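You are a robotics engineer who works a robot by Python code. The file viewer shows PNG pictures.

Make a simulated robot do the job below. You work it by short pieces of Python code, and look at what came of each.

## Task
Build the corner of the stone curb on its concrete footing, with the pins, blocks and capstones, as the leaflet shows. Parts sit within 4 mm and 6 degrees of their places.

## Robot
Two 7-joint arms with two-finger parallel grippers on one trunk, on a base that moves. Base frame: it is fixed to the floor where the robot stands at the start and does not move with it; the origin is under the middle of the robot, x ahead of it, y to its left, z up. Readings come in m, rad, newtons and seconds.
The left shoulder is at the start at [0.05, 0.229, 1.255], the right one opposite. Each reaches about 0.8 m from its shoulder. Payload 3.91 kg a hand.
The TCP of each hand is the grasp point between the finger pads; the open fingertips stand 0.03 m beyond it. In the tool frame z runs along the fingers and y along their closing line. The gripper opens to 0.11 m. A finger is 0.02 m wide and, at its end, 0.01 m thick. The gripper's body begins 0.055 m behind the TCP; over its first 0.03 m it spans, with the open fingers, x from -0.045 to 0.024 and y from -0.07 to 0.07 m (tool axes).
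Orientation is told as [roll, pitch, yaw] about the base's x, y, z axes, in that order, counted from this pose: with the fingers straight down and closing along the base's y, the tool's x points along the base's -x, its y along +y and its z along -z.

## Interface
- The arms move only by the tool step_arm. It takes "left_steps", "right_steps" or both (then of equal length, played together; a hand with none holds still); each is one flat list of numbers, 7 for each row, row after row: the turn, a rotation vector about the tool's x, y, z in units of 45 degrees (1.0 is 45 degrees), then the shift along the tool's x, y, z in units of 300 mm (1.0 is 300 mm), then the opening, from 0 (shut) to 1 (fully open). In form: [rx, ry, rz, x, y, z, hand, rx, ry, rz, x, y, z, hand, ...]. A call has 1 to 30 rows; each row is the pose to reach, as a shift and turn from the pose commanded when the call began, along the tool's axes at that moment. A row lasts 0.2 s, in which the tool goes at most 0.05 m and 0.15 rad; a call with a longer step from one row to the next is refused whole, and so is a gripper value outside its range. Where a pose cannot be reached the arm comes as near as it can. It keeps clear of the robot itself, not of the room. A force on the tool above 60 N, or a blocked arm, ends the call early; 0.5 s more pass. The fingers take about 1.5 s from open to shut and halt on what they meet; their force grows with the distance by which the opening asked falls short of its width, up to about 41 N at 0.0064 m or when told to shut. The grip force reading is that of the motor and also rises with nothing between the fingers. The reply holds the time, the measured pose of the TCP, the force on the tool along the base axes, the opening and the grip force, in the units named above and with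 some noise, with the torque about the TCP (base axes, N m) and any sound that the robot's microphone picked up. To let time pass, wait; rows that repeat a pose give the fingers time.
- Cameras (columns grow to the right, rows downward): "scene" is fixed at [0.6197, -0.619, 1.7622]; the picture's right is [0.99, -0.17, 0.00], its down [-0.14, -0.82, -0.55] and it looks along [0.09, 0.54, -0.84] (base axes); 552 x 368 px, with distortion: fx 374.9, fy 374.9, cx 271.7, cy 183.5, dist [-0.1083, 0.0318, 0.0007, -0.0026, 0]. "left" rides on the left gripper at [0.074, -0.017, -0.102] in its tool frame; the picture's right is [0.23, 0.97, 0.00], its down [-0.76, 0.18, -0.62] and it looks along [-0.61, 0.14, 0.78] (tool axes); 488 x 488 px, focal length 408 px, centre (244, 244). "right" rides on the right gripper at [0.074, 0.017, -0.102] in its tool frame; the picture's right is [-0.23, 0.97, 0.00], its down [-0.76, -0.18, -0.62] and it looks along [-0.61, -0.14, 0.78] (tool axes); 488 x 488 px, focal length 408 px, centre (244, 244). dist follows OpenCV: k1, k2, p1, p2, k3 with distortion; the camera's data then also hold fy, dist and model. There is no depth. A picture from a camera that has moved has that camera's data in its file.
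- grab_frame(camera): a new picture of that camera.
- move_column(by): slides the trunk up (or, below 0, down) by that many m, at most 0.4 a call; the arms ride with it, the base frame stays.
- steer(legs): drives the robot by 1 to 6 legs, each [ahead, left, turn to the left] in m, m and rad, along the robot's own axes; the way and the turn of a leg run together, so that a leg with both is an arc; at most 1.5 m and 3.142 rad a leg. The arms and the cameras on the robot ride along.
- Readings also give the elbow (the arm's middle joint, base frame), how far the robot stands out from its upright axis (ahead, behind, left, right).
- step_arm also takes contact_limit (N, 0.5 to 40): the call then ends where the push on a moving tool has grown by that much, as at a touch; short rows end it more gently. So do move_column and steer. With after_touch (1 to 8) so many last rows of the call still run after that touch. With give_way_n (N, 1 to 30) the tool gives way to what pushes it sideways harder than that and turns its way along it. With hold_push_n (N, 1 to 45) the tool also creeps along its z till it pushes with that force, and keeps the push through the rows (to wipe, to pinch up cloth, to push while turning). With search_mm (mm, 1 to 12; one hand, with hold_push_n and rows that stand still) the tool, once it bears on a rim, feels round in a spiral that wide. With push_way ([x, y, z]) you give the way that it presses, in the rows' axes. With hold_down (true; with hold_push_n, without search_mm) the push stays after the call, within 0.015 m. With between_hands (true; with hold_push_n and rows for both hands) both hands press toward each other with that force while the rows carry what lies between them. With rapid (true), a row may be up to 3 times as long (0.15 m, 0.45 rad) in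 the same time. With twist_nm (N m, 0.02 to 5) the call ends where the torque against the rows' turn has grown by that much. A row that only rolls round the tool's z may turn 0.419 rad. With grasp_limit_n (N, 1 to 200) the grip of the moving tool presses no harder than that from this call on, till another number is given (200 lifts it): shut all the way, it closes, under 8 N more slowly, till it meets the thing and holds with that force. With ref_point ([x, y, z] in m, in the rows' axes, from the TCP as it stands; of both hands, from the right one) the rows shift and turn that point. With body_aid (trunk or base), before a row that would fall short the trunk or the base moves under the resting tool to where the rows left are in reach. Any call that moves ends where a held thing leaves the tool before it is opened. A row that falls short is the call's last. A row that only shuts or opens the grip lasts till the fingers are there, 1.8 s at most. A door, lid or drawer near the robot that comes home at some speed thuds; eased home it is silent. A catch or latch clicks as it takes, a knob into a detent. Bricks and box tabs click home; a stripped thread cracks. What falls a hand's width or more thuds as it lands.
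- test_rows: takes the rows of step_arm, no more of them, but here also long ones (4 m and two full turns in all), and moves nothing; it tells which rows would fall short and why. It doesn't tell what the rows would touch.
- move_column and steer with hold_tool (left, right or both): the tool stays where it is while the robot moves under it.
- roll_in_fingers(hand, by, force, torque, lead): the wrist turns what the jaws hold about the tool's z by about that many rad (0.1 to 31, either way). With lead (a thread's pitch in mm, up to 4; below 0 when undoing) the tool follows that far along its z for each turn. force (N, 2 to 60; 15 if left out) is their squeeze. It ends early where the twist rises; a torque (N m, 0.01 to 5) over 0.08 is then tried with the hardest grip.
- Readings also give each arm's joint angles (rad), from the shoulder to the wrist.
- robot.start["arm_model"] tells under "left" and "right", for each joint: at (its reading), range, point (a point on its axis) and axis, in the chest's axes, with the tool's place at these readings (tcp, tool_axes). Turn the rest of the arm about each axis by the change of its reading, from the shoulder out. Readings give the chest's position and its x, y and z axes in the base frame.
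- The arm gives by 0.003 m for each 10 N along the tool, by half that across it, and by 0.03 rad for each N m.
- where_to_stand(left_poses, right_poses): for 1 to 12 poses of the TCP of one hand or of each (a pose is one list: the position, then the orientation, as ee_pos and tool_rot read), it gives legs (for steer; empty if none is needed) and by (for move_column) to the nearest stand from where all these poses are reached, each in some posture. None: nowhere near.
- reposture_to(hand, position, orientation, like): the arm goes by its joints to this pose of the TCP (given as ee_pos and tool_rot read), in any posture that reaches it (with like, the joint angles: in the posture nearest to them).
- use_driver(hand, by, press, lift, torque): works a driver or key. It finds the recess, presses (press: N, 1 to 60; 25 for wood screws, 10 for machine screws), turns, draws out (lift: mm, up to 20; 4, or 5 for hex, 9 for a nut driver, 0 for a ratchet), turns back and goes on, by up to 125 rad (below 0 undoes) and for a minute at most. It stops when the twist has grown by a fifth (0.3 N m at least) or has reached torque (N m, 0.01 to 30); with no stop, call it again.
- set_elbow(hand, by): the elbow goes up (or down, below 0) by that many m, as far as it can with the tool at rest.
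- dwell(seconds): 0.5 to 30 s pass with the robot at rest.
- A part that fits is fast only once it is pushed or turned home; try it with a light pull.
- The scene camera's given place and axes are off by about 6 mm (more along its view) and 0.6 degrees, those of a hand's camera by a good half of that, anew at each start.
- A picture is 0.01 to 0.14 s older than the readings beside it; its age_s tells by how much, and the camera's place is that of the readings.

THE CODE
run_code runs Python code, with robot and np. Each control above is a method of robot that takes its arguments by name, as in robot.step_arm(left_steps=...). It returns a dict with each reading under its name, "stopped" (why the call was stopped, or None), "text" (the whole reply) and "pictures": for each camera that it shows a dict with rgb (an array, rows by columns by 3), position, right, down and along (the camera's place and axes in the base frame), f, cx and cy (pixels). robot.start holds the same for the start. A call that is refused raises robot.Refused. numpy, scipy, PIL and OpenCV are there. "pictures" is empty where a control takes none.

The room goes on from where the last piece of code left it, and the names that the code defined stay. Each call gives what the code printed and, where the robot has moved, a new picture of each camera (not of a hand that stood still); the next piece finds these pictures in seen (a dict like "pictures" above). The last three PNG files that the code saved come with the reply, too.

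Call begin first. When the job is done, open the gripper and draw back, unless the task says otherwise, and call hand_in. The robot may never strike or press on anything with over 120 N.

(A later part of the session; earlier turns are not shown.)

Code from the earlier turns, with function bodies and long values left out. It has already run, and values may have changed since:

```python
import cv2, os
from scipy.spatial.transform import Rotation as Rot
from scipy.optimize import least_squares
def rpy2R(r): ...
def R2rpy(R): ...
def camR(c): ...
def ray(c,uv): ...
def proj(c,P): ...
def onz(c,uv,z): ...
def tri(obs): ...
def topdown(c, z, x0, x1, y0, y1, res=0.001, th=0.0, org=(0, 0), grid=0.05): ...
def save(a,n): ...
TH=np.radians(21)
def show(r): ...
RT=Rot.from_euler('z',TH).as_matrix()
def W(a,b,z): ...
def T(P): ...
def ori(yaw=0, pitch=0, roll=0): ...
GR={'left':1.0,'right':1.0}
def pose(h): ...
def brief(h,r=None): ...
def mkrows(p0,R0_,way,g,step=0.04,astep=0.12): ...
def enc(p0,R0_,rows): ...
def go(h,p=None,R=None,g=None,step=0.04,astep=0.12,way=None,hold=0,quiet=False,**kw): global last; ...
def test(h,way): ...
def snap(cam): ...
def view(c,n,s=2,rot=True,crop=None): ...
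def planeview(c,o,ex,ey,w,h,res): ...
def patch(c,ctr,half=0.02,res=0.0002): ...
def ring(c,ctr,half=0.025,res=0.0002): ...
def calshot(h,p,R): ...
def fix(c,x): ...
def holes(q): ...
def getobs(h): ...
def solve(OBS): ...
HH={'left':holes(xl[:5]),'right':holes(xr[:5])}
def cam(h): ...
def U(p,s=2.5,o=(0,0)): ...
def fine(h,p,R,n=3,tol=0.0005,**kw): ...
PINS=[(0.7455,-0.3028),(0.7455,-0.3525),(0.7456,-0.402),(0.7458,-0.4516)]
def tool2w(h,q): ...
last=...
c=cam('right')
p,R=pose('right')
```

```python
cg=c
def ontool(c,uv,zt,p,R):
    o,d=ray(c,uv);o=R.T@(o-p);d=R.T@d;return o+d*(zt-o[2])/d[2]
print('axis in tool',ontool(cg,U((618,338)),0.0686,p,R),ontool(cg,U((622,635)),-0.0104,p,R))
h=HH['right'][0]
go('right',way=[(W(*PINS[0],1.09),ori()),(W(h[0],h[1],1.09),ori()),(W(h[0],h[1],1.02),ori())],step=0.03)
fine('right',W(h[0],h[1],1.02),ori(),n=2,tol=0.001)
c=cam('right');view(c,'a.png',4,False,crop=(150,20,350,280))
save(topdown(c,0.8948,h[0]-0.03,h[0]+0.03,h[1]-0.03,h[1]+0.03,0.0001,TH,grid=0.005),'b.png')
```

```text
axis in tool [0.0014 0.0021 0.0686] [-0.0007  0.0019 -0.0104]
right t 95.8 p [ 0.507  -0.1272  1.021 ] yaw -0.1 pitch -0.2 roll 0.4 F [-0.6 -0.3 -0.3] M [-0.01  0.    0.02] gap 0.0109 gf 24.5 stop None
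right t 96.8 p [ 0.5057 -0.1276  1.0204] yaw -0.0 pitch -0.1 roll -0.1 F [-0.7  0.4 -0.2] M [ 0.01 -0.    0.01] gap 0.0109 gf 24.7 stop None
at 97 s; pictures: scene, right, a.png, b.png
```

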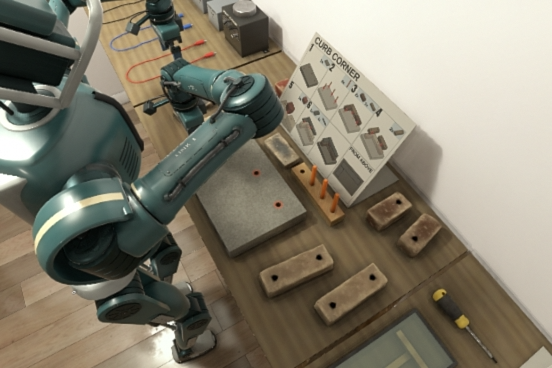

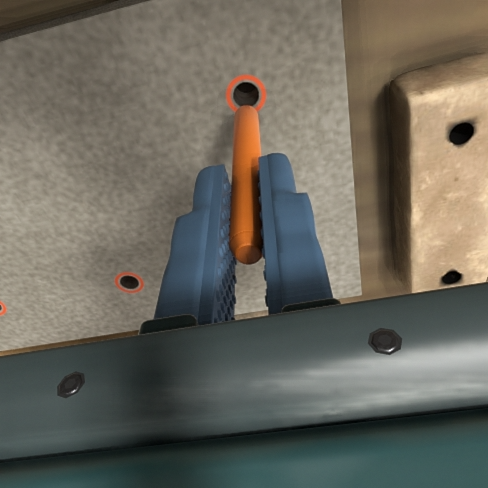

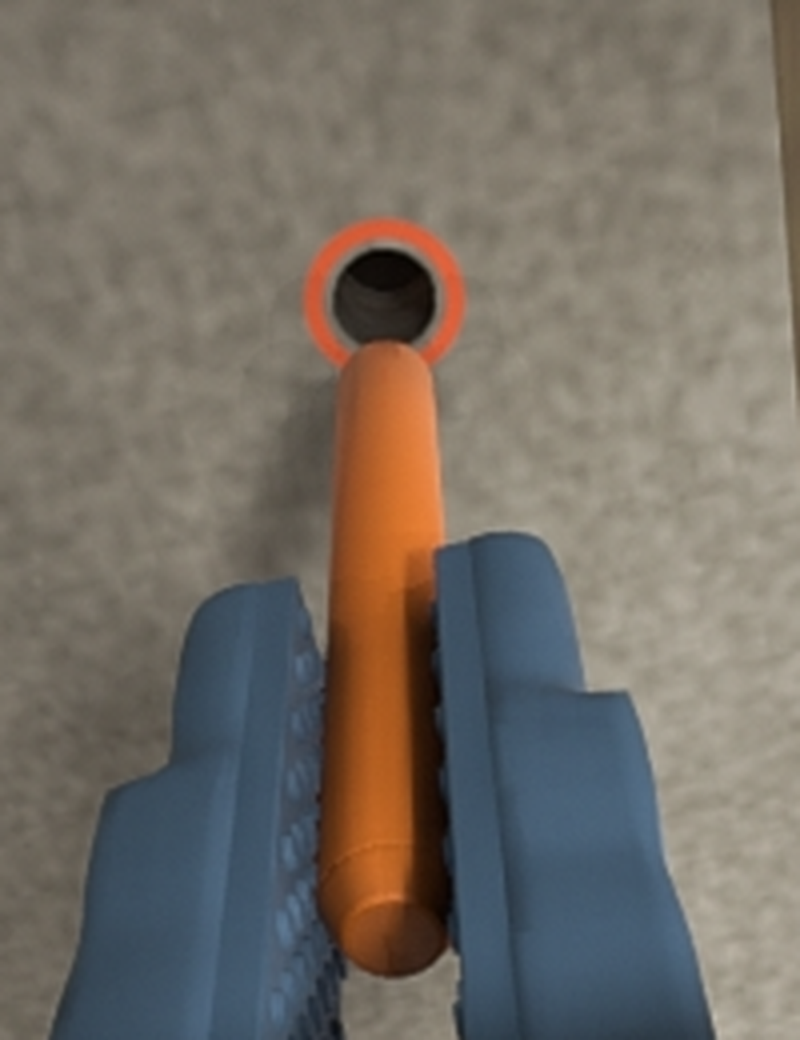

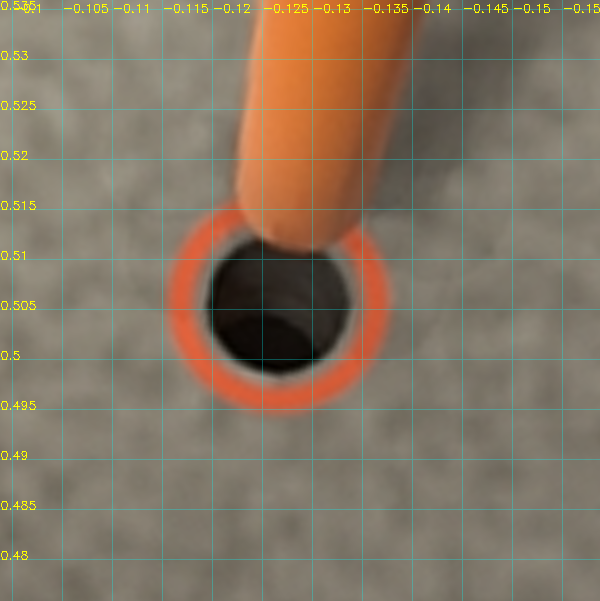

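```python
fine('right',W(0.5072,-0.1288,1.0),ori(),n=2,tol=0.001,step=0.01)
go('right',W(0.5072,-0.1288,0.945),ori(),step=0.004,contact_limit=5)
c=cam('right');view(c,'a.png',4,False,crop=(150,20,350,280))
```

```text
right t 98.3 p [ 0.5068 -0.1302  1.0001] yaw -0.1 pitch -0.0 roll -0.2 F [ 0.1  0.5 -0.3] M [0.03 0.03 0.02] gap 0.0109 gf 24.3 stop None
right t 100.7 p [ 0.5066 -0.1275  0.9701] yaw -0.1 pitch -0.7 roll -0.2 F [-2.8  1.  -0.2] M [-0.01  0.17 -0.02] gap 0.0109 gf 25.0 stop stopped in row 9 (right hand): the force on the tool changed by as much as was asked; the commanded pose now lies on the row's line, as far along as the tool got
at 101 s; pictures: scene, right, a.png
```

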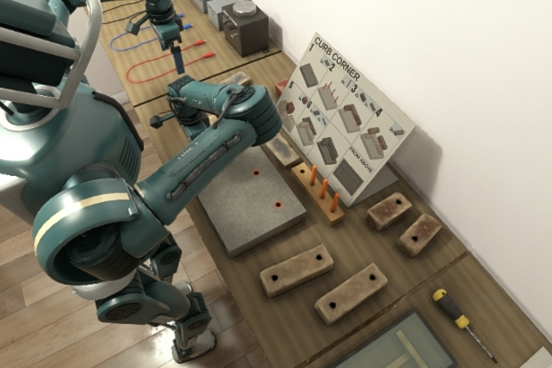

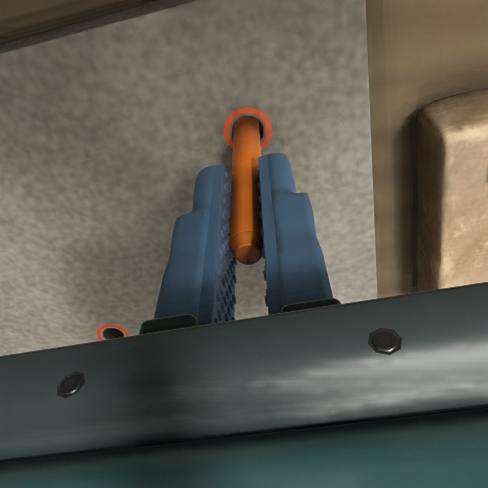

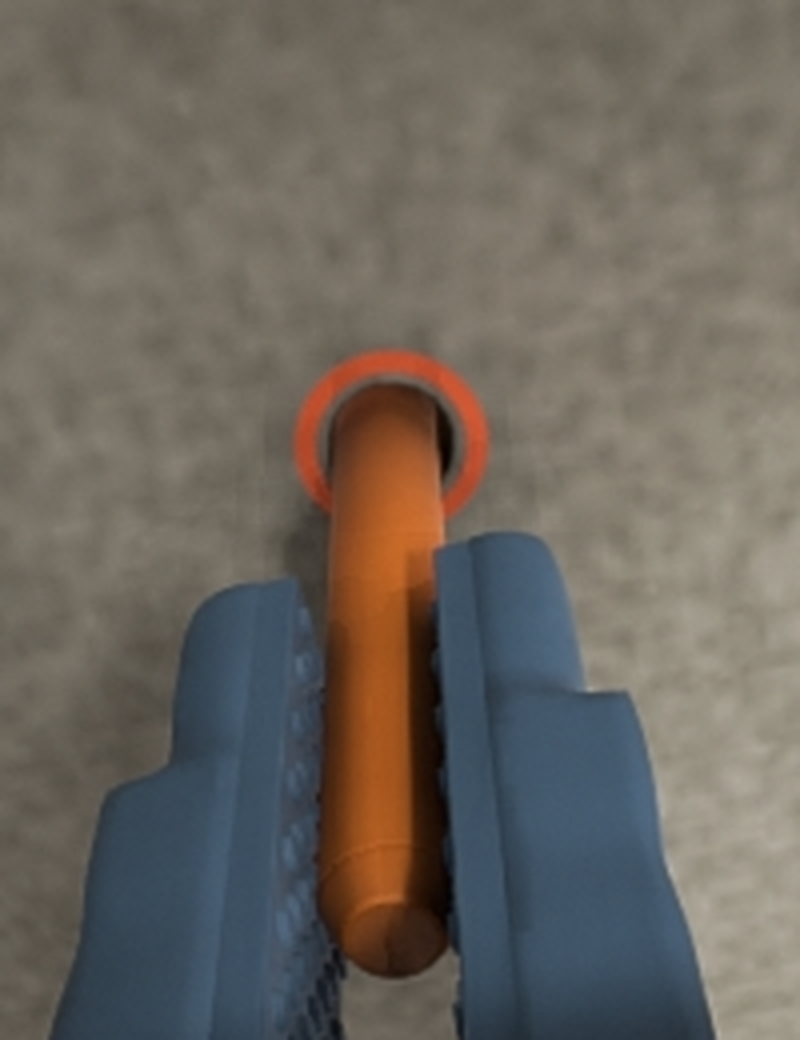

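```python
def rel(h,d,g=None,step=0.004,**kw):
    # shift in table axes relative to the commanded pose, no turn
    p,R=pose(h);return go(h,p+RT@np.array(d,float),R,g=g,step=step,**kw)
rel('right',(-0.0012,0.0005,0))
rel('right',(0,0,-0.025),contact_limit=8)
```

```text
right t 101.2 p [ 0.5063 -0.1274  0.9701] yaw -0.1 pitch -0.5 roll -0.2 F [-1.7 -2.2  3.6] M [-0.11  0.11  0.01] gap 0.0109 gf 24.2 stop None
right t 102.3 p [ 0.5067 -0.1267  0.9709] yaw -0.0 pitch -0.3 roll -0.1 F [-1.2 -0.1  0. ] M [-0.04  0.13  0.02] gap 0.0109 gf 24.4 stop stopped in row 3 (right hand): the force on the tool changed by as much as was asked; the commanded pose now lies on the row's line, as far along as the tool got
at 102 s; pictures: scene
```

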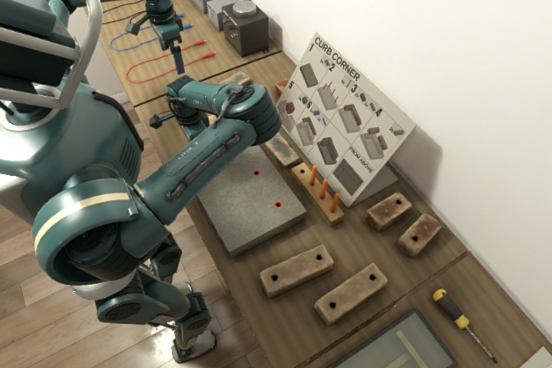

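```python
def press(h,n,rows=5,**kw):
    global last
    last=robot.step_arm(**{h+'_steps':[0,0,0,0,0,0,GR[h]]*rows},hold_push_n=n,**kw);brief(h);return last
press('right',12,8)
rel('right',(0,0,0.002))
go('right',g=0.33,hold=1)
c=cam('right');view(c,'a.png',4,False,crop=(150,20,350,280))
rel('right',(0,0,0.08),step=0.02)
```

```text
right t 104.1 p [ 0.5064 -0.1264  0.9707] yaw -0.0 pitch -0.2 roll -0.2 F [-0.7 -1.2 13.1] M [-0.14  0.09  0.02] gap 0.0109 gf 24.5 stop None
right t 104.6 p [ 0.507  -0.1264  0.9708] yaw -0.1 pitch -0.4 roll -0.3 F [-2.9 -0.6  6. ] M [-0.1   0.16 -0.03] gap 0.0109 gf 25.1 stop None
right t 105.9 p [ 0.5069 -0.1265  0.971 ] yaw -0.1 pitch -0.5 roll -0.3 F [ 1.   0.5 -0.2] M [ 0.01 -0.04  0.  ] gap 0.036 gf 0.0 stop None
right t 107.5 p [ 0.5057 -0.1283  1.0456] yaw -0.1 pitch 0.1 roll 0.0 F [ 1.2  0.5 -0.5] M [-0.   -0.01 -0.02] gap 0.036 gf 0.0 stop None
at 108 s; pictures: scene, right, a.png
```

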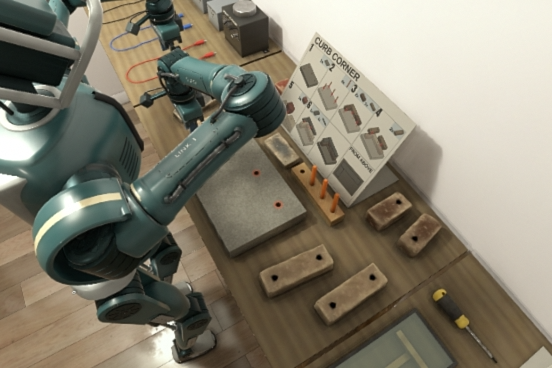

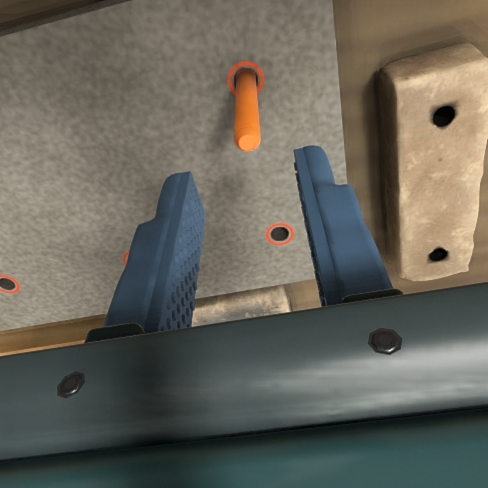

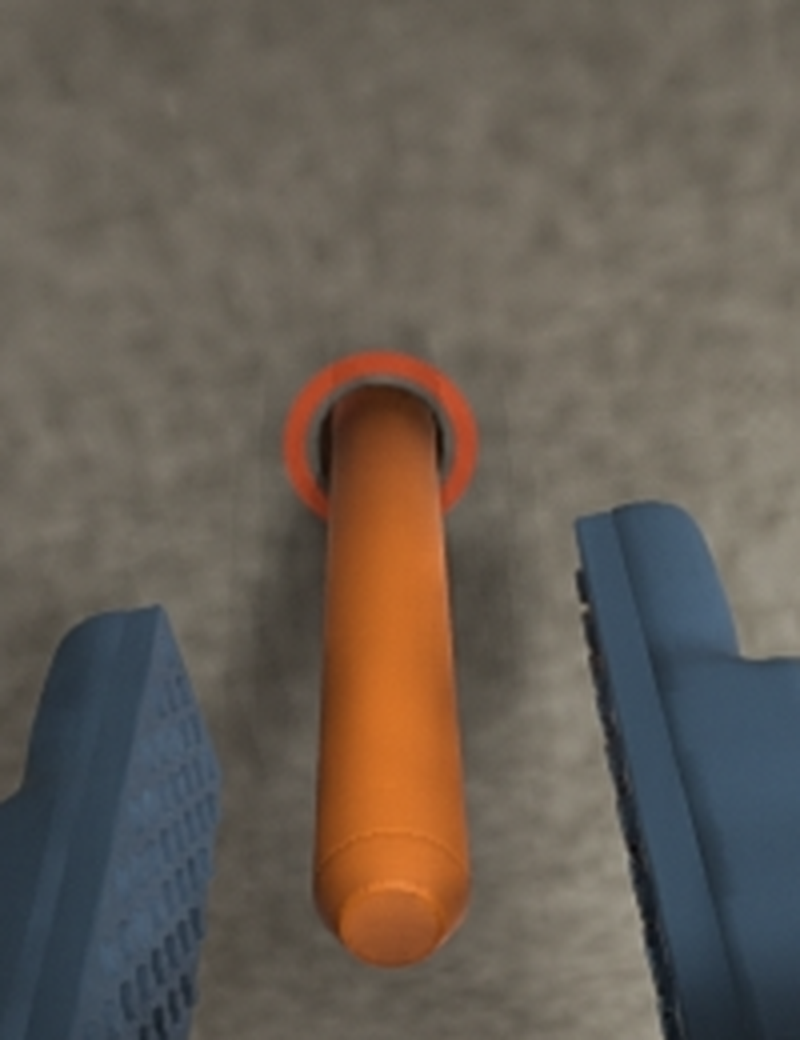

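```python
ZF=0.8948
def ringfit(c,ctr,half=0.02,res=0.0002,amax=0.003):
    a=patch(c,np.array([ctr[0],ctr[1],ZF]),half,res).astype(float)
    s=cv2.GaussianBlur((a[...,0]-a[...,2])/(a.sum(2)+30),(0,0),1)
    A,B=np.meshgrid(ctr[0]+half-np.arange(s.shape[0])*res,ctr[1]+half-np.arange(s.shape[1])*res,indexing='ij')
    m=(s>0.2)&(A<ctr[0]+amax)
    pts=np.c_[A[m],B[m]]
    f=least_squares(lambda q:np.linalg.norm(pts-q[:2],axis=1)-q[2],[ctr[0],ctr[1],0.01],loss='soft_l1',f_scale=0.001,x_scale=0.001)
    return f.x
def pickpin(i):
    a,b=PINS[i]
    go('right',way=[(pose('right')[0]*[1,1,0]+[0,0,1.06],ori()),(W(a,b,1.06),ori()),(W(a,b,1.01),ori())],g=0.33,step=0.03,quiet=True)
    fine('right',W(a+0.0005,b-0.0003,1.005),ori(),n=2,tol=0.001)
    go('right',W(a+0.0005,b-0.0003,0.957),ori(),step=0.015,contact_limit=6)
    assert not last['stopped']
    go('right',g=0.0,grasp_limit_n=30,hold=2)
    assert 0.009<last['right_finger_gap']<0.013
    rel('right',(0,0,0.05),step=0.01,contact_limit=10)
    assert not last['stopped']
def hoverpin(i,j):
    h=HH['right'][j]
    go('right',way=[(W(*PINS[i],1.11),ori()),(W(h[0],h[1],1.11),ori()),(W(h[0],h[1],1.02),ori())],step=0.03,quiet=True)
    fine('right',W(h[0],h[1],1.02),ori(),n=2,tol=0.001)
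    c=cam('right');view(c,'a.png',4,False,crop=(150,20,350,280))
    f=ringfit(c,h);print('ring',f);return f
pickpin(1);f=hoverpin(1,1)
```

```text
right t 112.1 p [ 0.7459 -0.3525  1.0075] yaw 0.0 pitch 0.1 roll 0.0 F [0.3 0.3 0.3] M [ 0.01 -0.04 -0.02] gap 0.036 gf 0.1 stop None
right t 114.6 p [ 0.7458 -0.3525  0.9573] yaw 0.0 pitch 0.1 roll 0.0 F [0.1 1.  1.4] M [0.02 0.   0.  ] gap 0.036 gf 0.1 stop None
right t 116.4 p [ 0.7459 -0.3524  0.9572] yaw 0.0 pitch 0.1 roll 0.0 F [ 0.2 -0.9  0. ] M [-0.01  0.03  0.03] gap 0.0109 gf 24.0 stop None
right t 118.8 p [ 0.747  -0.3548  1.0073] yaw -0.1 pitch -0.2 roll -0.3 F [-0.2 -0.2  0. ] M [ 0.02 -0.02  0.04] gap 0.0109 gf 24.4 stop None
right t 123.7 p [ 0.6257 -0.1286  1.0217] yaw -0.1 pitch 0.1 roll 0.2 F [-0.6 -0.6 -0.8] M [-0.02  0.02  0.02] gap 0.0109 gf 24.4 stop None
ring [ 0.626  -0.1274  0.0098]
at 124 s; pictures: scene, right, a.png
```

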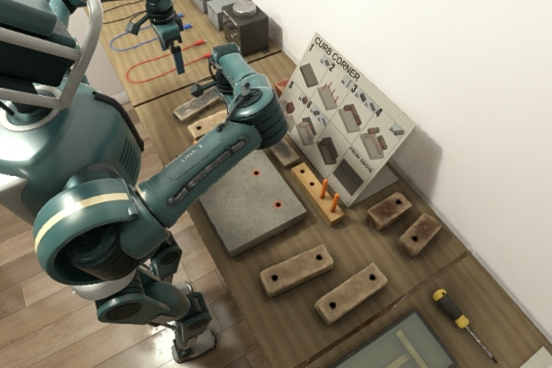

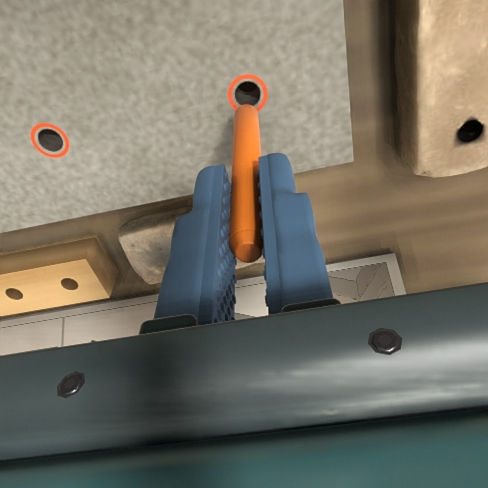

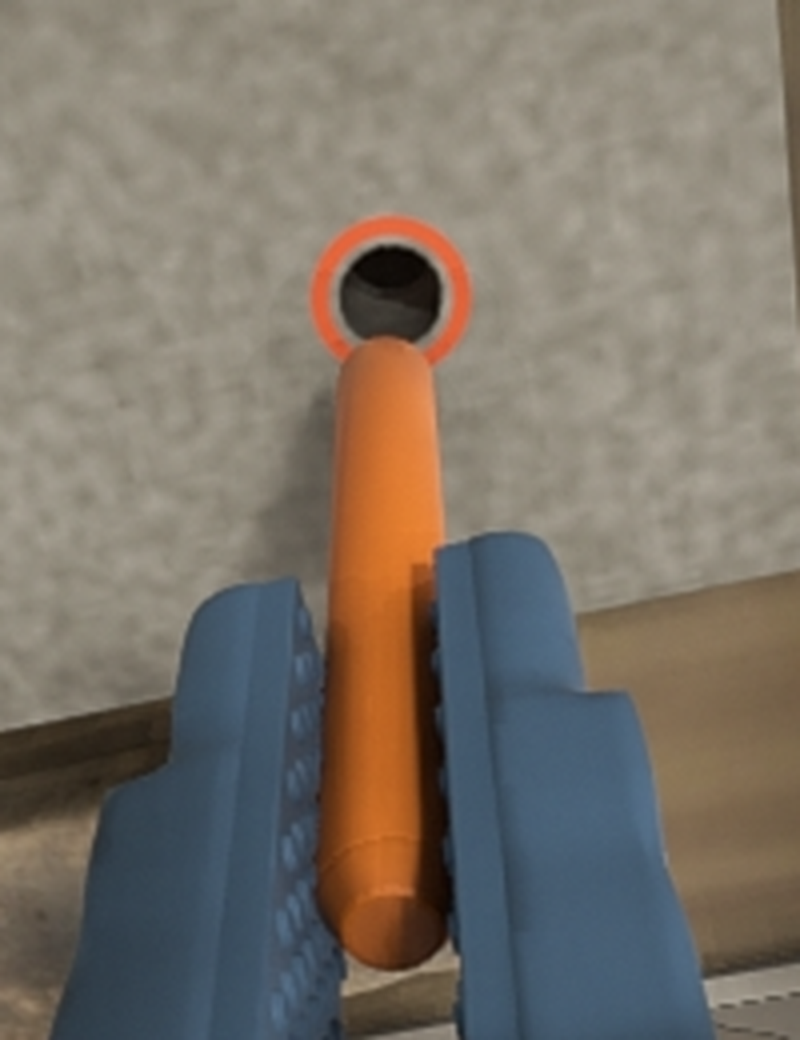

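```python
HOLE={0:(0.5055,-0.1267)}
def insertpin(j,f):
    a,b=f[0]+0.0005,f[1]-0.001;HOLE[j]=tuple(f[:2])
    fine('right',W(a,b,1.003),ori(),n=2,tol=0.0015,step=0.01)
    go('right',W(a,b,0.96),ori(),step=0.004,contact_limit=7)
    assert pose('right')[0][2]<0.978
    press('right',10,6)
    assert pose('right')[0][2]<0.974
    rel('right',(0,0,0.002),quiet=True)
    go('right',g=0.33,hold=1)
    rel('right',(0,0,0.08),step=0.02)
insertpin(1,f)
pickpin(2);f=hoverpin(2,2)
```

```text
right t 125.4 p [ 0.6255 -0.1309  1.0046] yaw -0.3 pitch -0.3 roll 0.3 F [ 0.2 -0.8  0. ] M [ 0.05  0.01 -0.02] gap 0.0109 gf 24.6 stop None
right t 128.1 p [ 0.6269 -0.1265  0.9712] yaw -0.2 pitch -0.2 roll -0.1 F [ 0.4 -0.7  1.4] M [0.05 0.   0.01] gap 0.0109 gf 24.2 stop stopped in row 11 (right hand): the force on the tool changed by as much as was asked; the commanded pose now lies on the row's line, as far along as the tool got
right t 129.5 p [ 0.6271 -0.1263  0.9711] yaw -0.3 pitch -0.1 roll -0.1 F [-0.7 -0.7  9.3] M [-0.08  0.08 -0.01] gap 0.0109 gf 24.8 stop None
right t 131.4 p [ 0.6273 -0.1261  0.9713] yaw -0.2 pitch -0.5 roll -0.4 F [-0.6  0.4 -0.1] M [-0.01 -0.01 -0.01] gap 0.0359 gf 0.0 stop None
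right t 132.8 p [ 0.6263 -0.1281  1.05  ] yaw -0.2 pitch 0.3 roll -0.2 F [ 0.4 -0.  -0.5] M [-0.02  0.02  0.02] gap 0.0359 gf 0.2 stop None
right t 136.9 p [ 0.746  -0.4024  1.004 ] yaw 0.3 pitch -0.1 roll 0.2 F [ 0.8  0.9 -1. ] M [-0.02  0.02 -0.03] gap 0.0359 gf 0.1 stop None
right t 139.1 p [ 0.7467 -0.4029  0.9562] yaw -0.1 pitch -0.2 roll -0.1 F [ 0.7 -0.2 -0.6] M [0.01 0.01 0.  ] gap 0.0359 gf 0.0 stop None
right t 140.7 p [ 0.7464 -0.4031  0.9562] yaw -0.1 pitch -0.1 roll -0.1 F [-0.   0.2 -0.9] M [0.   0.06 0.02] gap 0.0112 gf 25.0 stop None
right t 143.1 p [ 0.7478 -0.4028  1.0094] yaw -0.1 pitch -0.1 roll 0.0 F [0.  0.3 0. ] M [-0.02 -0.02  0.02] gap 0.0112 gf 24.5 stop None
right t 147.6 p [ 0.6247 -0.2474  1.0199] yaw -0.1 pitch -0.0 roll -0.1 F [-0.8 -0.1  0.1] M [ 0.    0.01 -0.01] gap 0.0112 gf 24.8 stop None
ring [ 0.6266 -0.2467  0.0098]
at 148 s; pictures: scene, right, a.png
```

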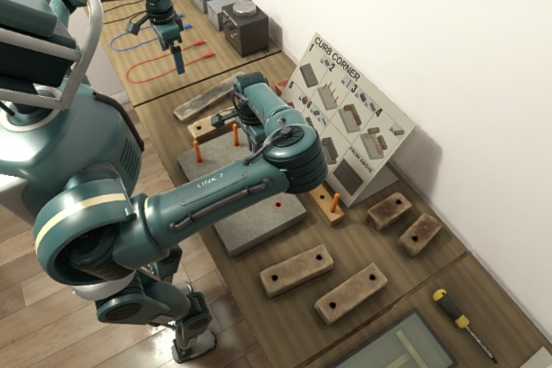

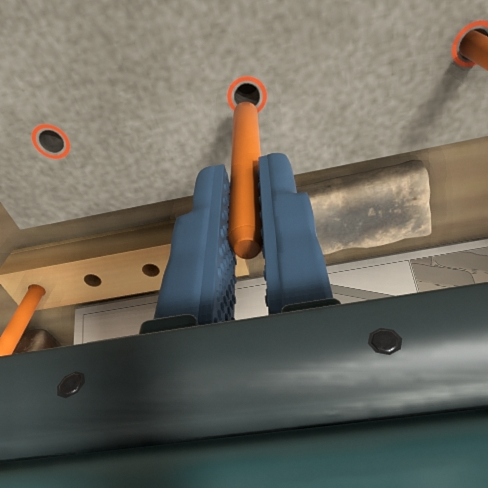

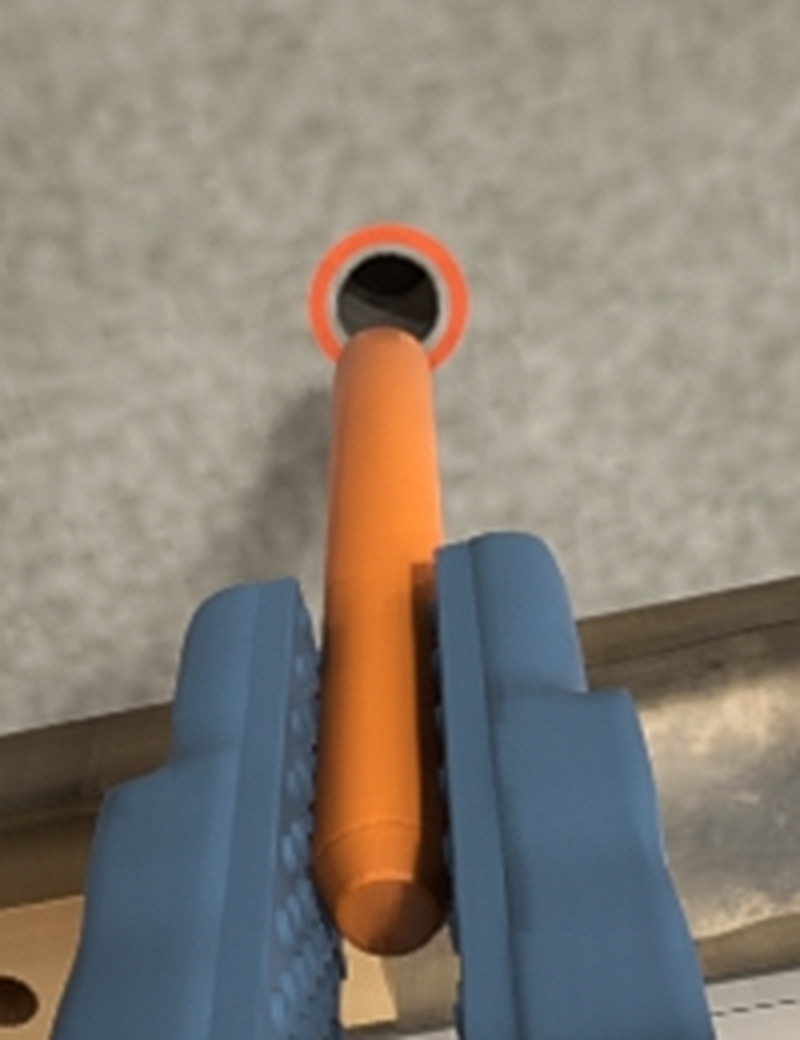

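```python
insertpin(2,f+[0.0012,0.0005,0]);HOLE[2]=tuple(f[:2])
pickpin(3);f=hoverpin(3,3)
```

```text
right t 149.2 p [ 0.6284 -0.2482  1.0047] yaw -0.1 pitch -0.1 roll -0.1 F [-0.1 -0.4 -0.2] M [0.01 0.04 0.01] gap 0.0112 gf 23.8 stop None
right t 152.0 p [ 0.6277 -0.2466  0.9713] yaw -0.0 pitch 0.1 roll 0.3 F [0.3 0.3 0. ] M [ 0.01  0.05 -0.03] gap 0.0112 gf 24.5 stop stopped in row 12 (right hand): the force on the tool changed by as much as was asked; the commanded pose now lies on the row's line, as far along as the tool got
right t 153.4 p [ 0.6278 -0.2464  0.9712] yaw -0.0 pitch 0.1 roll 0.2 F [-2.7 -0.7  9.5] M [-0.05  0.2   0.  ] gap 0.0112 gf 24.2 stop None
right t 155.2 p [ 0.6278 -0.2464  0.9714] yaw -0.0 pitch -0.0 roll 0.2 F [ 1.2 -0.6 -0.8] M [ 0.01 -0.01  0.02] gap 0.0361 gf 0.0 stop None
right t 156.7 p [ 0.6291 -0.2481  1.0478] yaw -0.0 pitch -0.0 roll 0.2 F [-0.9 -0.4  0.1] M [-0.01  0.   -0.01] gap 0.0361 gf 0.1 stop None
right t 160.7 p [ 0.745  -0.4521  1.0039] yaw 0.0 pitch -0.3 roll -0.3 F [-0.7 -0.5  0.4] M [-0.02  0.02 -0.01] gap 0.0361 gf 0.0 stop None
right t 162.9 p [ 0.7463 -0.4524  0.958 ] yaw 0.0 pitch -0.1 roll 0.2 F [ 0.6 -0.   0.1] M [-0.    0.04  0.01] gap 0.0361 gf 0.1 stop None
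right t 164.5 p [ 0.7464 -0.4525  0.958 ] yaw 0.0 pitch -0.0 roll 0.2 F [-0.1  0.4 -0.3] M [-0.01  0.01  0.03] gap 0.0111 gf 24.7 stop None
right t 166.9 p [ 0.7478 -0.4516  1.009 ] yaw 0.0 pitch -0.0 roll 0.2 F [ 0.1 -0.6  0.2] M [-0.01 -0.04 -0.01] gap 0.0111 gf 24.3 stop None
right t 171.5 p [ 0.6257 -0.3686  1.0197] yaw -0.0 pitch -0.0 roll 0.5 F [ 0.5 -0.6 -0.1] M [-0.03  0.01  0.  ] gap 0.0111 gf 24.5 stop None
ring [ 0.6249 -0.3672  0.0093]
at 172 s; pictures: scene, right, a.png
```

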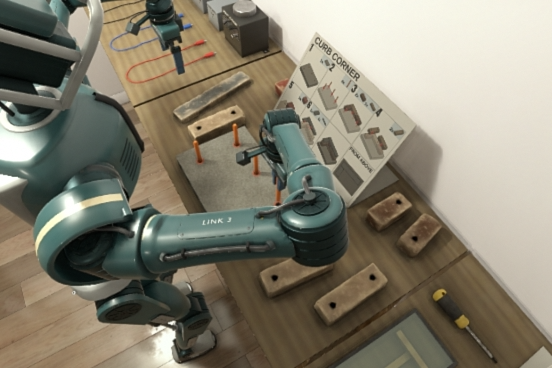

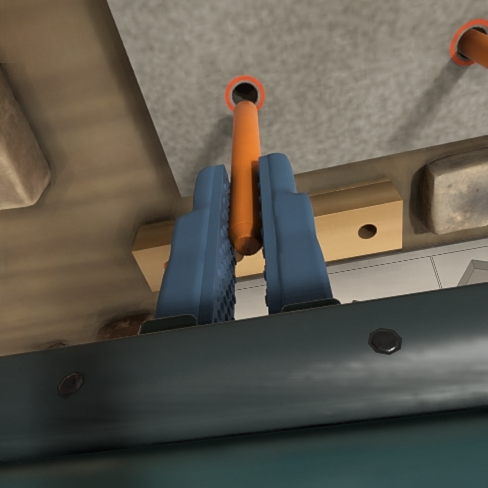

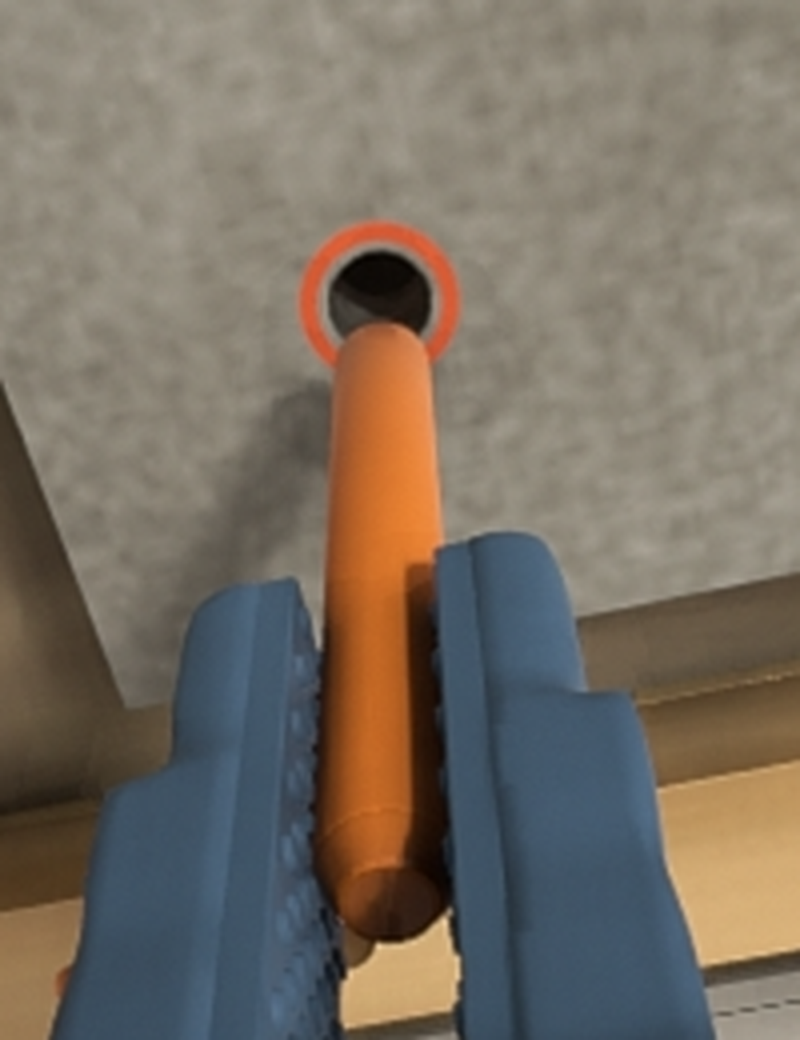

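```python
f=ringfit(cam('right'),HH['right'][3],amax=0.0);print(f)
insertpin(3,np.array([0.6265,-0.3672,0])+[0.0012,0.0005,0])
go('right',W(0.55,-0.30,1.12),ori(),g=1.0)
c9=cam('right')
go('right',W(0.58,-0.58,1.08),ori(0,-10))
c10=cam('right')
go('right',W(0.53,-0.56,1.03),ori(0,0))
c11=cam('right')
view(c9,'a.png',2.5,False,crop=(0,0,488,340));view(c10,'b.png',2.5,False,crop=(0,0,488,340));view(c11,'c.png',2.5,False,crop=(0,0,488,340))
```

```text
[ 0.6258 -0.3672  0.0098]
right t 173.1 p [ 0.6277 -0.3685  1.0041] yaw -0.0 pitch 0.3 roll 0.1 F [ 0.1  0.1 -0.8] M [ 0.02 -0.02  0.04] gap 0.0111 gf 24.0 stop None
right t 175.7 p [ 0.6271 -0.3683  0.9722] yaw -0.1 pitch -0.2 roll 0.2 F [-0.7  0.4  0.8] M [-0.03 -0.01  0.01] gap 0.0111 gf 24.1 stop stopped in row 11 (right hand): the force on the tool changed by as much as was asked; the commanded pose now lies on the row's line, as far along as the tool got
right t 177.3 p [ 0.6272 -0.3678  0.9721] yaw -0.1 pitch -0.2 roll 0.1 F [-1.2 -0.9 11.2] M [-0.15  0.11  0.02] gap 0.0111 gf 24.2 stop None
right t 179.1 p [ 0.6279 -0.3669  0.9722] yaw -0.1 pitch -0.3 roll 0.3 F [-0.6 -0.4  0.5] M [ 0.01  0.04 -0.05] gap 0.0361 gf 0.1 stop None
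right t 180.7 p [ 0.6278 -0.3673  1.0522] yaw -0.1 pitch -0.3 roll 0.3 F [0.1 0.4 0.3] M [-0.01  0.03  0.01] gap 0.0361 gf 0.0 stop None
right t 182.0 p [ 0.549  -0.3038  1.1178] yaw 0.2 pitch 0.1 roll -0.3 F [0.8 0.4 0.5] M [ 0.03 -0.    0.  ] gap 0.1094 gf 0.2 stop None
right t 184.1 p [ 0.5823 -0.5738  1.0799] yaw 0.1 pitch -10.0 roll 0.6 F [-0.3 -0.6  0.1] M [-0.03  0.01  0.  ] gap 0.1094 gf 0.0 stop None
right t 185.1 p [ 0.5265 -0.5627  1.0288] yaw -0.1 pitch 0.2 roll -0.6 F [-0.6  1.  -0.5] M [ 0.01 -0.    0.03] gap 0.1094 gf 0.1 stop None
at 185 s; pictures: scene, right, a.png, b.png, c.png
```

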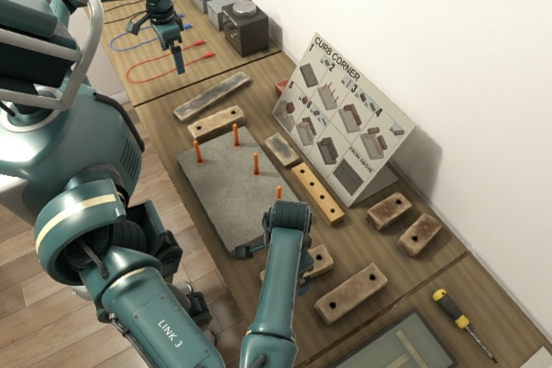

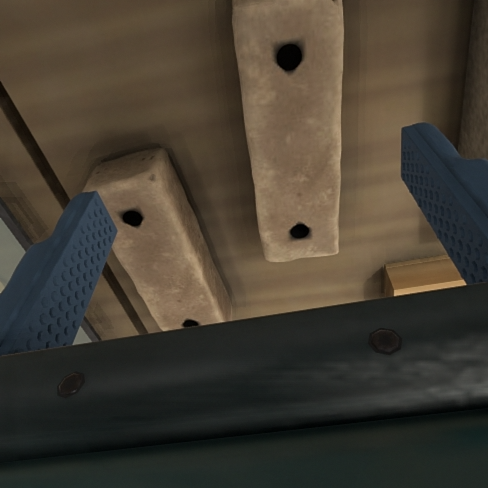

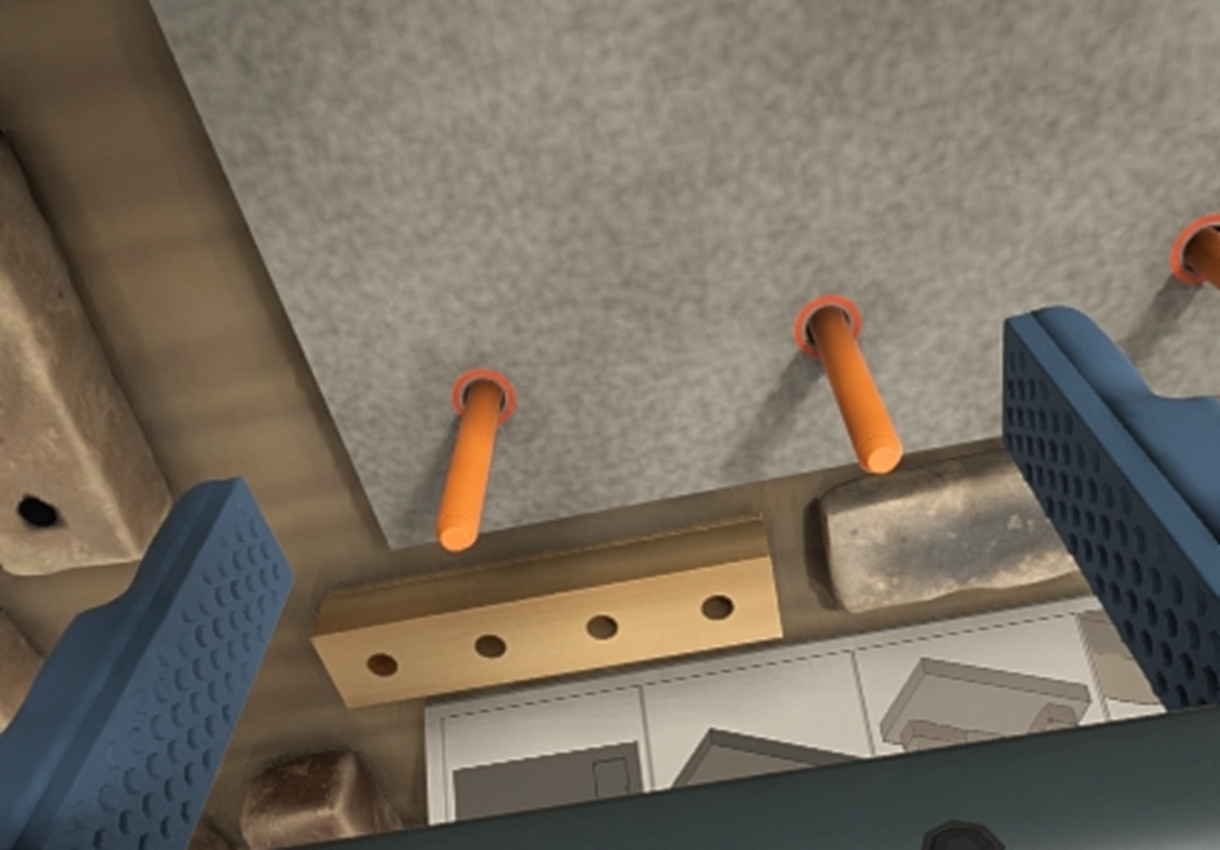

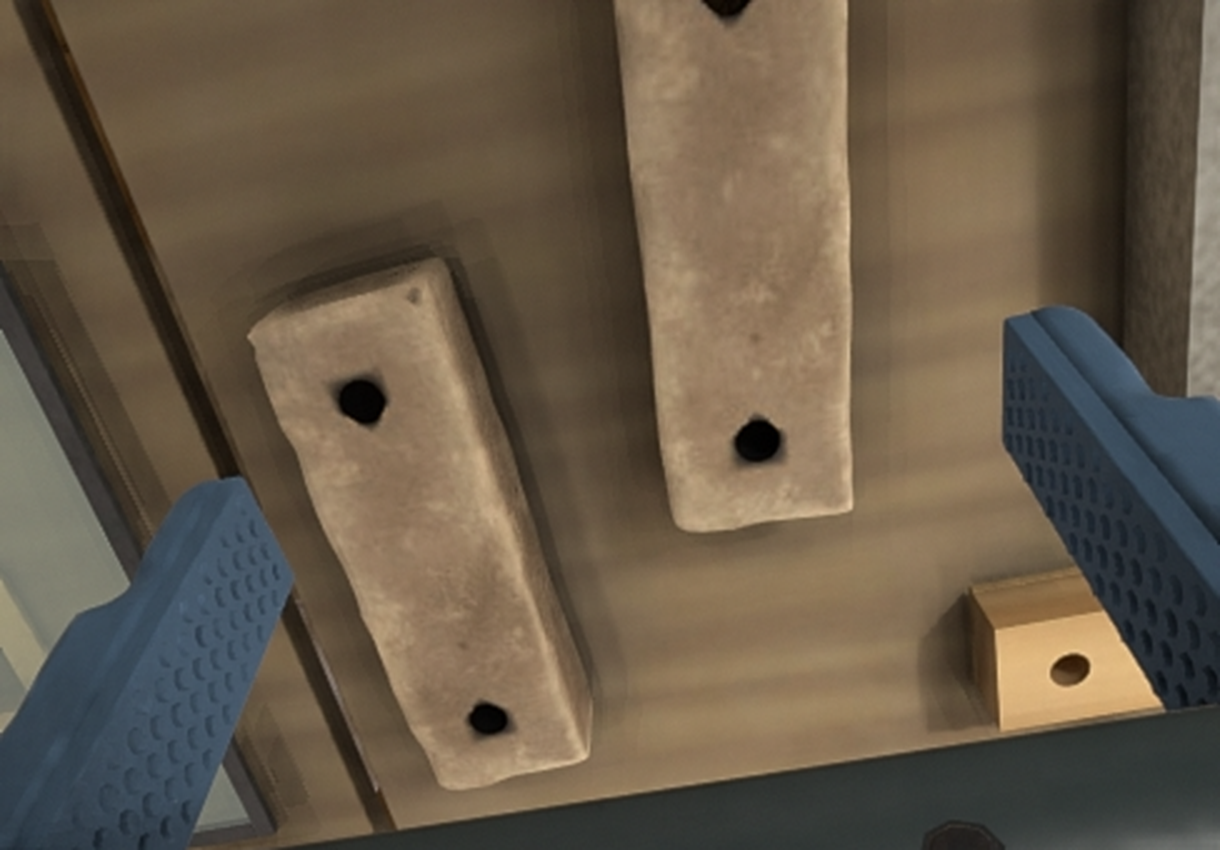

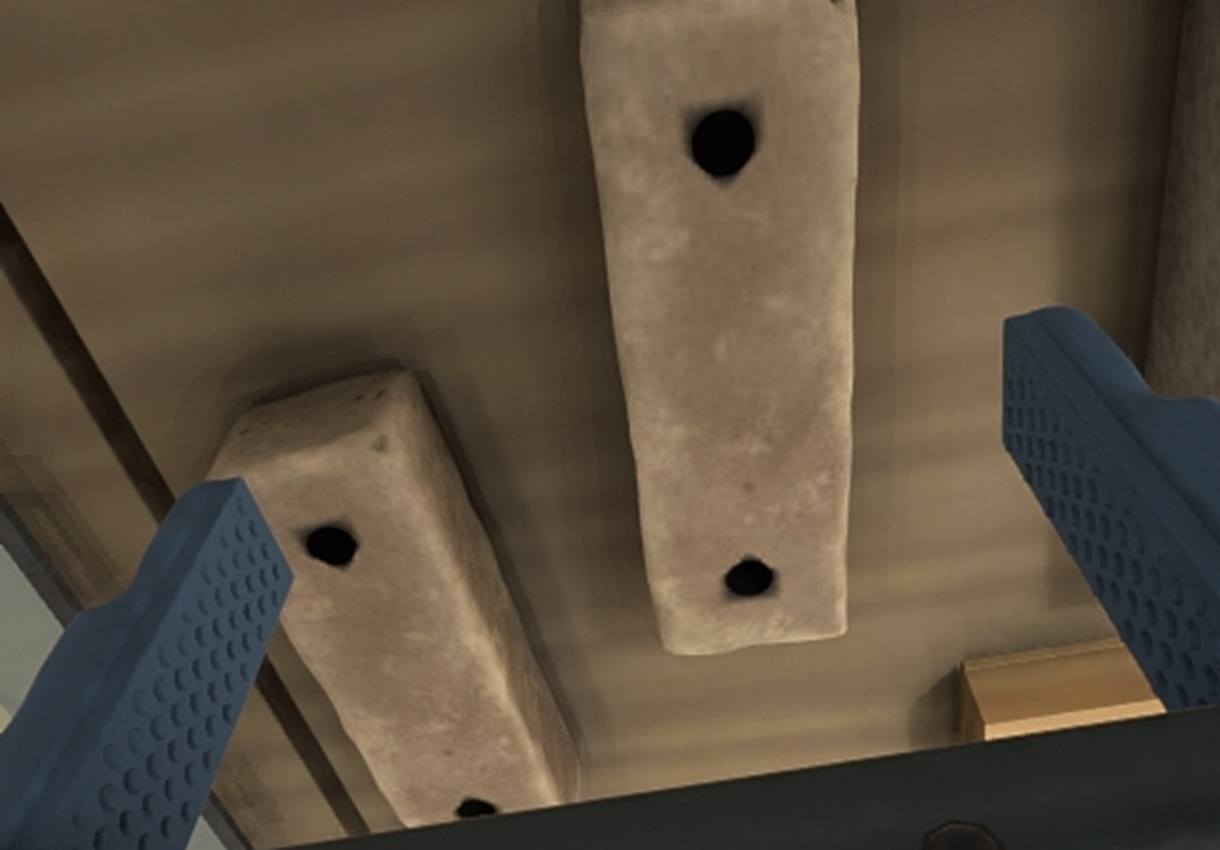

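```python
def dark(c,uv,r=22,thr=None):
    u,v=int(round(uv[0])),int(round(uv[1]))
    g=c['rgb'].astype(float).mean(2);u0,v0=max(0,u-r),max(0,v-r)
    w=g[v0:v+r+1,u0:u+r+1]
    w=cv2.resize(w,None,fx=4,fy=4,interpolation=cv2.INTER_CUBIC)
    lo=np.percentile(w,2);hi=np.percentile(w,75)
    t=thr or lo+0.16*(hi-lo)
    n,lab,st,ce=cv2.connectedComponentsWithStats((w<t).astype(np.uint8))
    k=1+np.argmax(st[1:,4]/(1+np.linalg.norm(ce[1:]-[(u-u0)*4,(v-v0)*4],axis=1)/20))
    return (ce[k]+0.5)/4-0.5+[u0,v0]
A1=dark(c11,U((723,143)));A2=dark(c11,U((749,578)));A2b=dark(c10,U((757,441)));A2c=dark(c9,U((37,512)))
B1=dark(c10,U((361,402)));B2=dark(c10,U((488,718)));B1b=dark(c11,U((331,546)))
P,e=tri([(c11,A2),(c10,A2b),(c9,A2c)]);print(T(P),e)
P,e=tri([(c10,B1),(c11,B1b)]);print(T(P),e)
for z in (0.89,0.895,0.90):
    p1,p2=T(onz(c11,A1,z)),T(onz(c11,A2,z));q1,q2=T(onz(c10,B1,z)),T(onz(c10,B2,z))
    print(z,p1,p2,np.linalg.norm(p2-p1),q1,q2,np.linalg.norm(q2-q1))
print(T(onz(c9,U((456,540)),0.981)),T(onz(c9,U((880,460)),0.981)),T(onz(c9,U((484,398)),ZF)),T(onz(c9,U((828,327)),ZF)))
save(topdown(c11,0.895,0.46,0.70,-0.64,-0.47,0.00025,TH,grid=0.01),'a.png')
print(T(tri([(c11,U((961,662))),(c10,U((968,589)))])[0]))
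```

```text
[ 0.6352 -0.5472  0.8954] [array([-1.1,  0. ]), array([1.2, 0.6]), array([-0.3, -0.5])]
[ 0.5982 -0.661   0.8956] [array([1. , 0.1]), array([-1.1,  0. ])]
0.89 [ 0.5181 -0.5357  0.89  ] [ 0.6395 -0.5465  0.89  ] 0.12193754092832611 [ 0.5994 -0.6637  0.89  ] [ 0.7206 -0.6578  0.89  ] 0.12138085833926233
0.895 [ 0.5167 -0.5358  0.895 ] [ 0.6357 -0.5464  0.895 ] 0.11940013492961697 [ 0.5981 -0.662   0.895 ] [ 0.7174 -0.6562  0.895 ] 0.11936083534977651
0.9 [ 0.5154 -0.536   0.9   ] [ 0.6318 -0.5464  0.9   ] 0.11686272893090788 [ 0.5969 -0.6602  0.9   ] [ 0.7141 -0.6545  0.9   ] 0.11734081236029091
[ 0.6264 -0.3658  0.981 ] [ 0.6252 -0.2469  0.981 ] [ 0.6259 -0.367   0.8948] [ 0.6251 -0.2474  0.8948]
[ 0.7229 -0.4779  0.8528]
at 185 s; pictures: a.png
```

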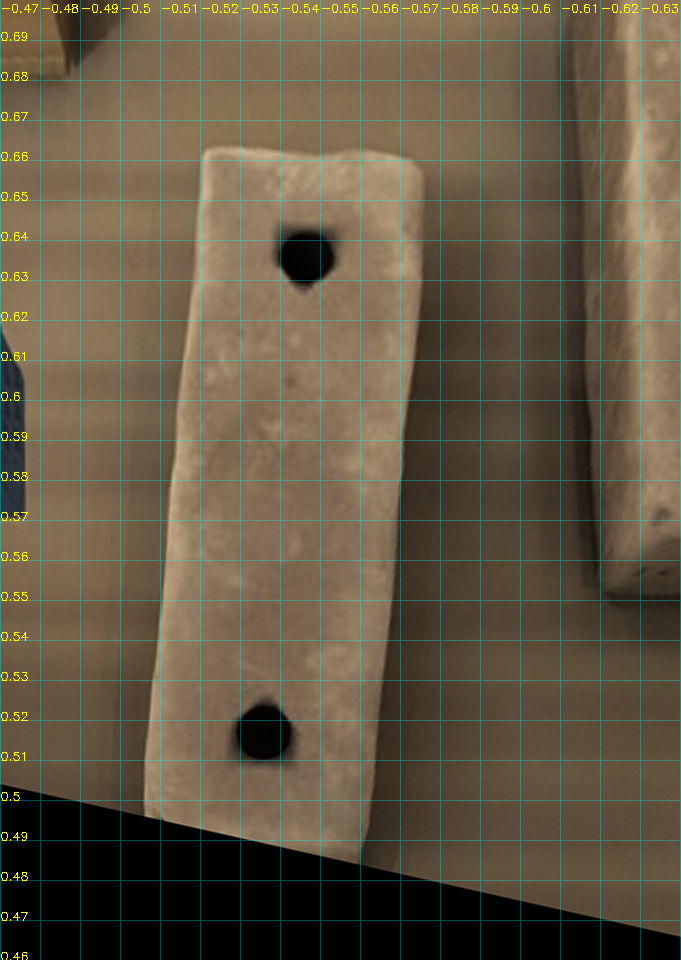

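```python
ctr=np.array([0.5762,-0.5411]);yw=-5.1
test('right',[(W(*ctr,0.96),ori(yw)),(W(*ctr,0.89),ori(yw)),(W(*ctr,1.05),ori(yw)),(W(0.626,-0.187,1.05),ori(-90)),(W(0.626,-0.187,0.935),ori(-90))])
fine('right',W(*ctr,0.96),ori(yw),tol=0.0015)
c12=cam('right')
a1=dark(c12,proj(c12,W(0.5167,-0.5358,0.895))[0],28);a2=dark(c12,proj(c12,W(0.6357,-0.5464,0.895))[0])
print(a1,a2,T(onz(c12,a1,0.8945)),T(onz(c12,a2,0.8945)))
go('right',W(*ctr,0.89),ori(yw),step=0.015,contact_limit=6)
c13=cam('right')
```

```text
every row is in reach
right t 187.3 p [ 0.5761 -0.5427  0.9604] yaw -5.2 pitch -0.2 roll 0.2 F [-0.7 -0.1 -0.6] M [ 0.    0.01 -0.03] gap 0.1094 gf 0.0 stop None
[206.9371   2.9783] [269.145  244.8811] [ 0.5222 -0.5379  0.8945] [ 0.6362 -0.5471  0.8945]
right t 190.6 p [ 0.5752 -0.5412  0.893 ] yaw -5.0 pitch 0.2 roll -0.2 F [ 0.2 -0.2  0.9] M [0.02 0.02 0.  ] gap 0.1094 gf 0.0 stop None
at 191 s; pictures: scene, right
```

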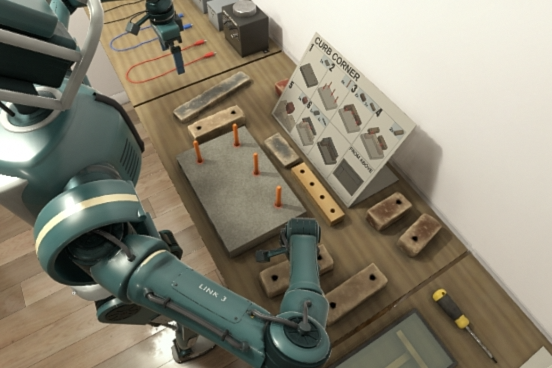

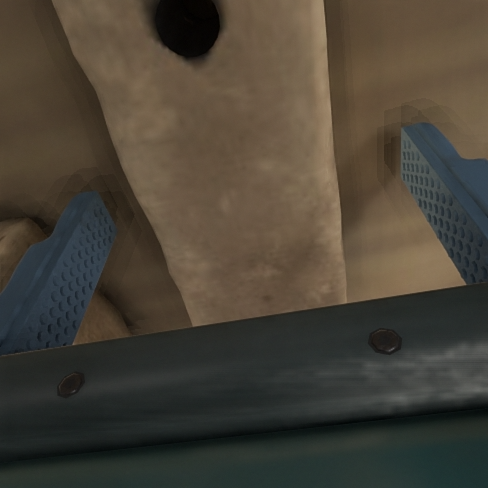

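```python
pg0=pose('right')
go('right',g=0.0,grasp_limit_n=200,hold=2)
c14=cam('right');pg1=pose('right')
rel('right',(0,0,0.03),step=0.008)
last=robot.dwell(seconds=0.6);brief('right')
c15=cam('right');pg2=pose('right')
def toolview(c,pR,zt,x0=-0.07,x1=0.08,y0=-0.05,y1=0.05,res=0.0002,grid=0.01):
    p,R=pR
    d=dict(c);M=np.diag([-1,1,-1])@R.T   # forward, left, up
    d['position']=M@(c['position']-p);d['right'],d['down'],d['along']=[M@c[k] for k in('right','down','along')]
    return topdown(d,-zt,-x1,-x0,y0,y1,res,0,grid=grid)
save(np.hstack([toolview(c,q,-0.002) for c,q in[(c13,pg0),(c14,pg1),(c15,pg2)]]),'a.png')
```

```text
right t 192.2 p [ 0.5752 -0.5414  0.8929] yaw -5.0 pitch 0.2 roll -0.2 F [1.6 0.5 0.7] M [ 0.    0.   -0.03] gap 0.0584 gf 41.0 stop None
right t 193.4 p [ 0.5765 -0.5399  0.9228] yaw -5.0 pitch 0.2 roll -0.2 F [ -0.4  -0.5 -10.6] M [-0.02  0.01 -0.03] gap 0.0584 gf 40.9 stop None
right t 194.0 p [ 0.5767 -0.5419  0.9206] yaw -5.0 pitch 0.1 roll -0.2 F [-0.5  1.2 -9.7] M [-0.01  0.    0.02] gap 0.0584 gf 41.1 stop None
at 194 s; pictures: scene, right, a.png
```

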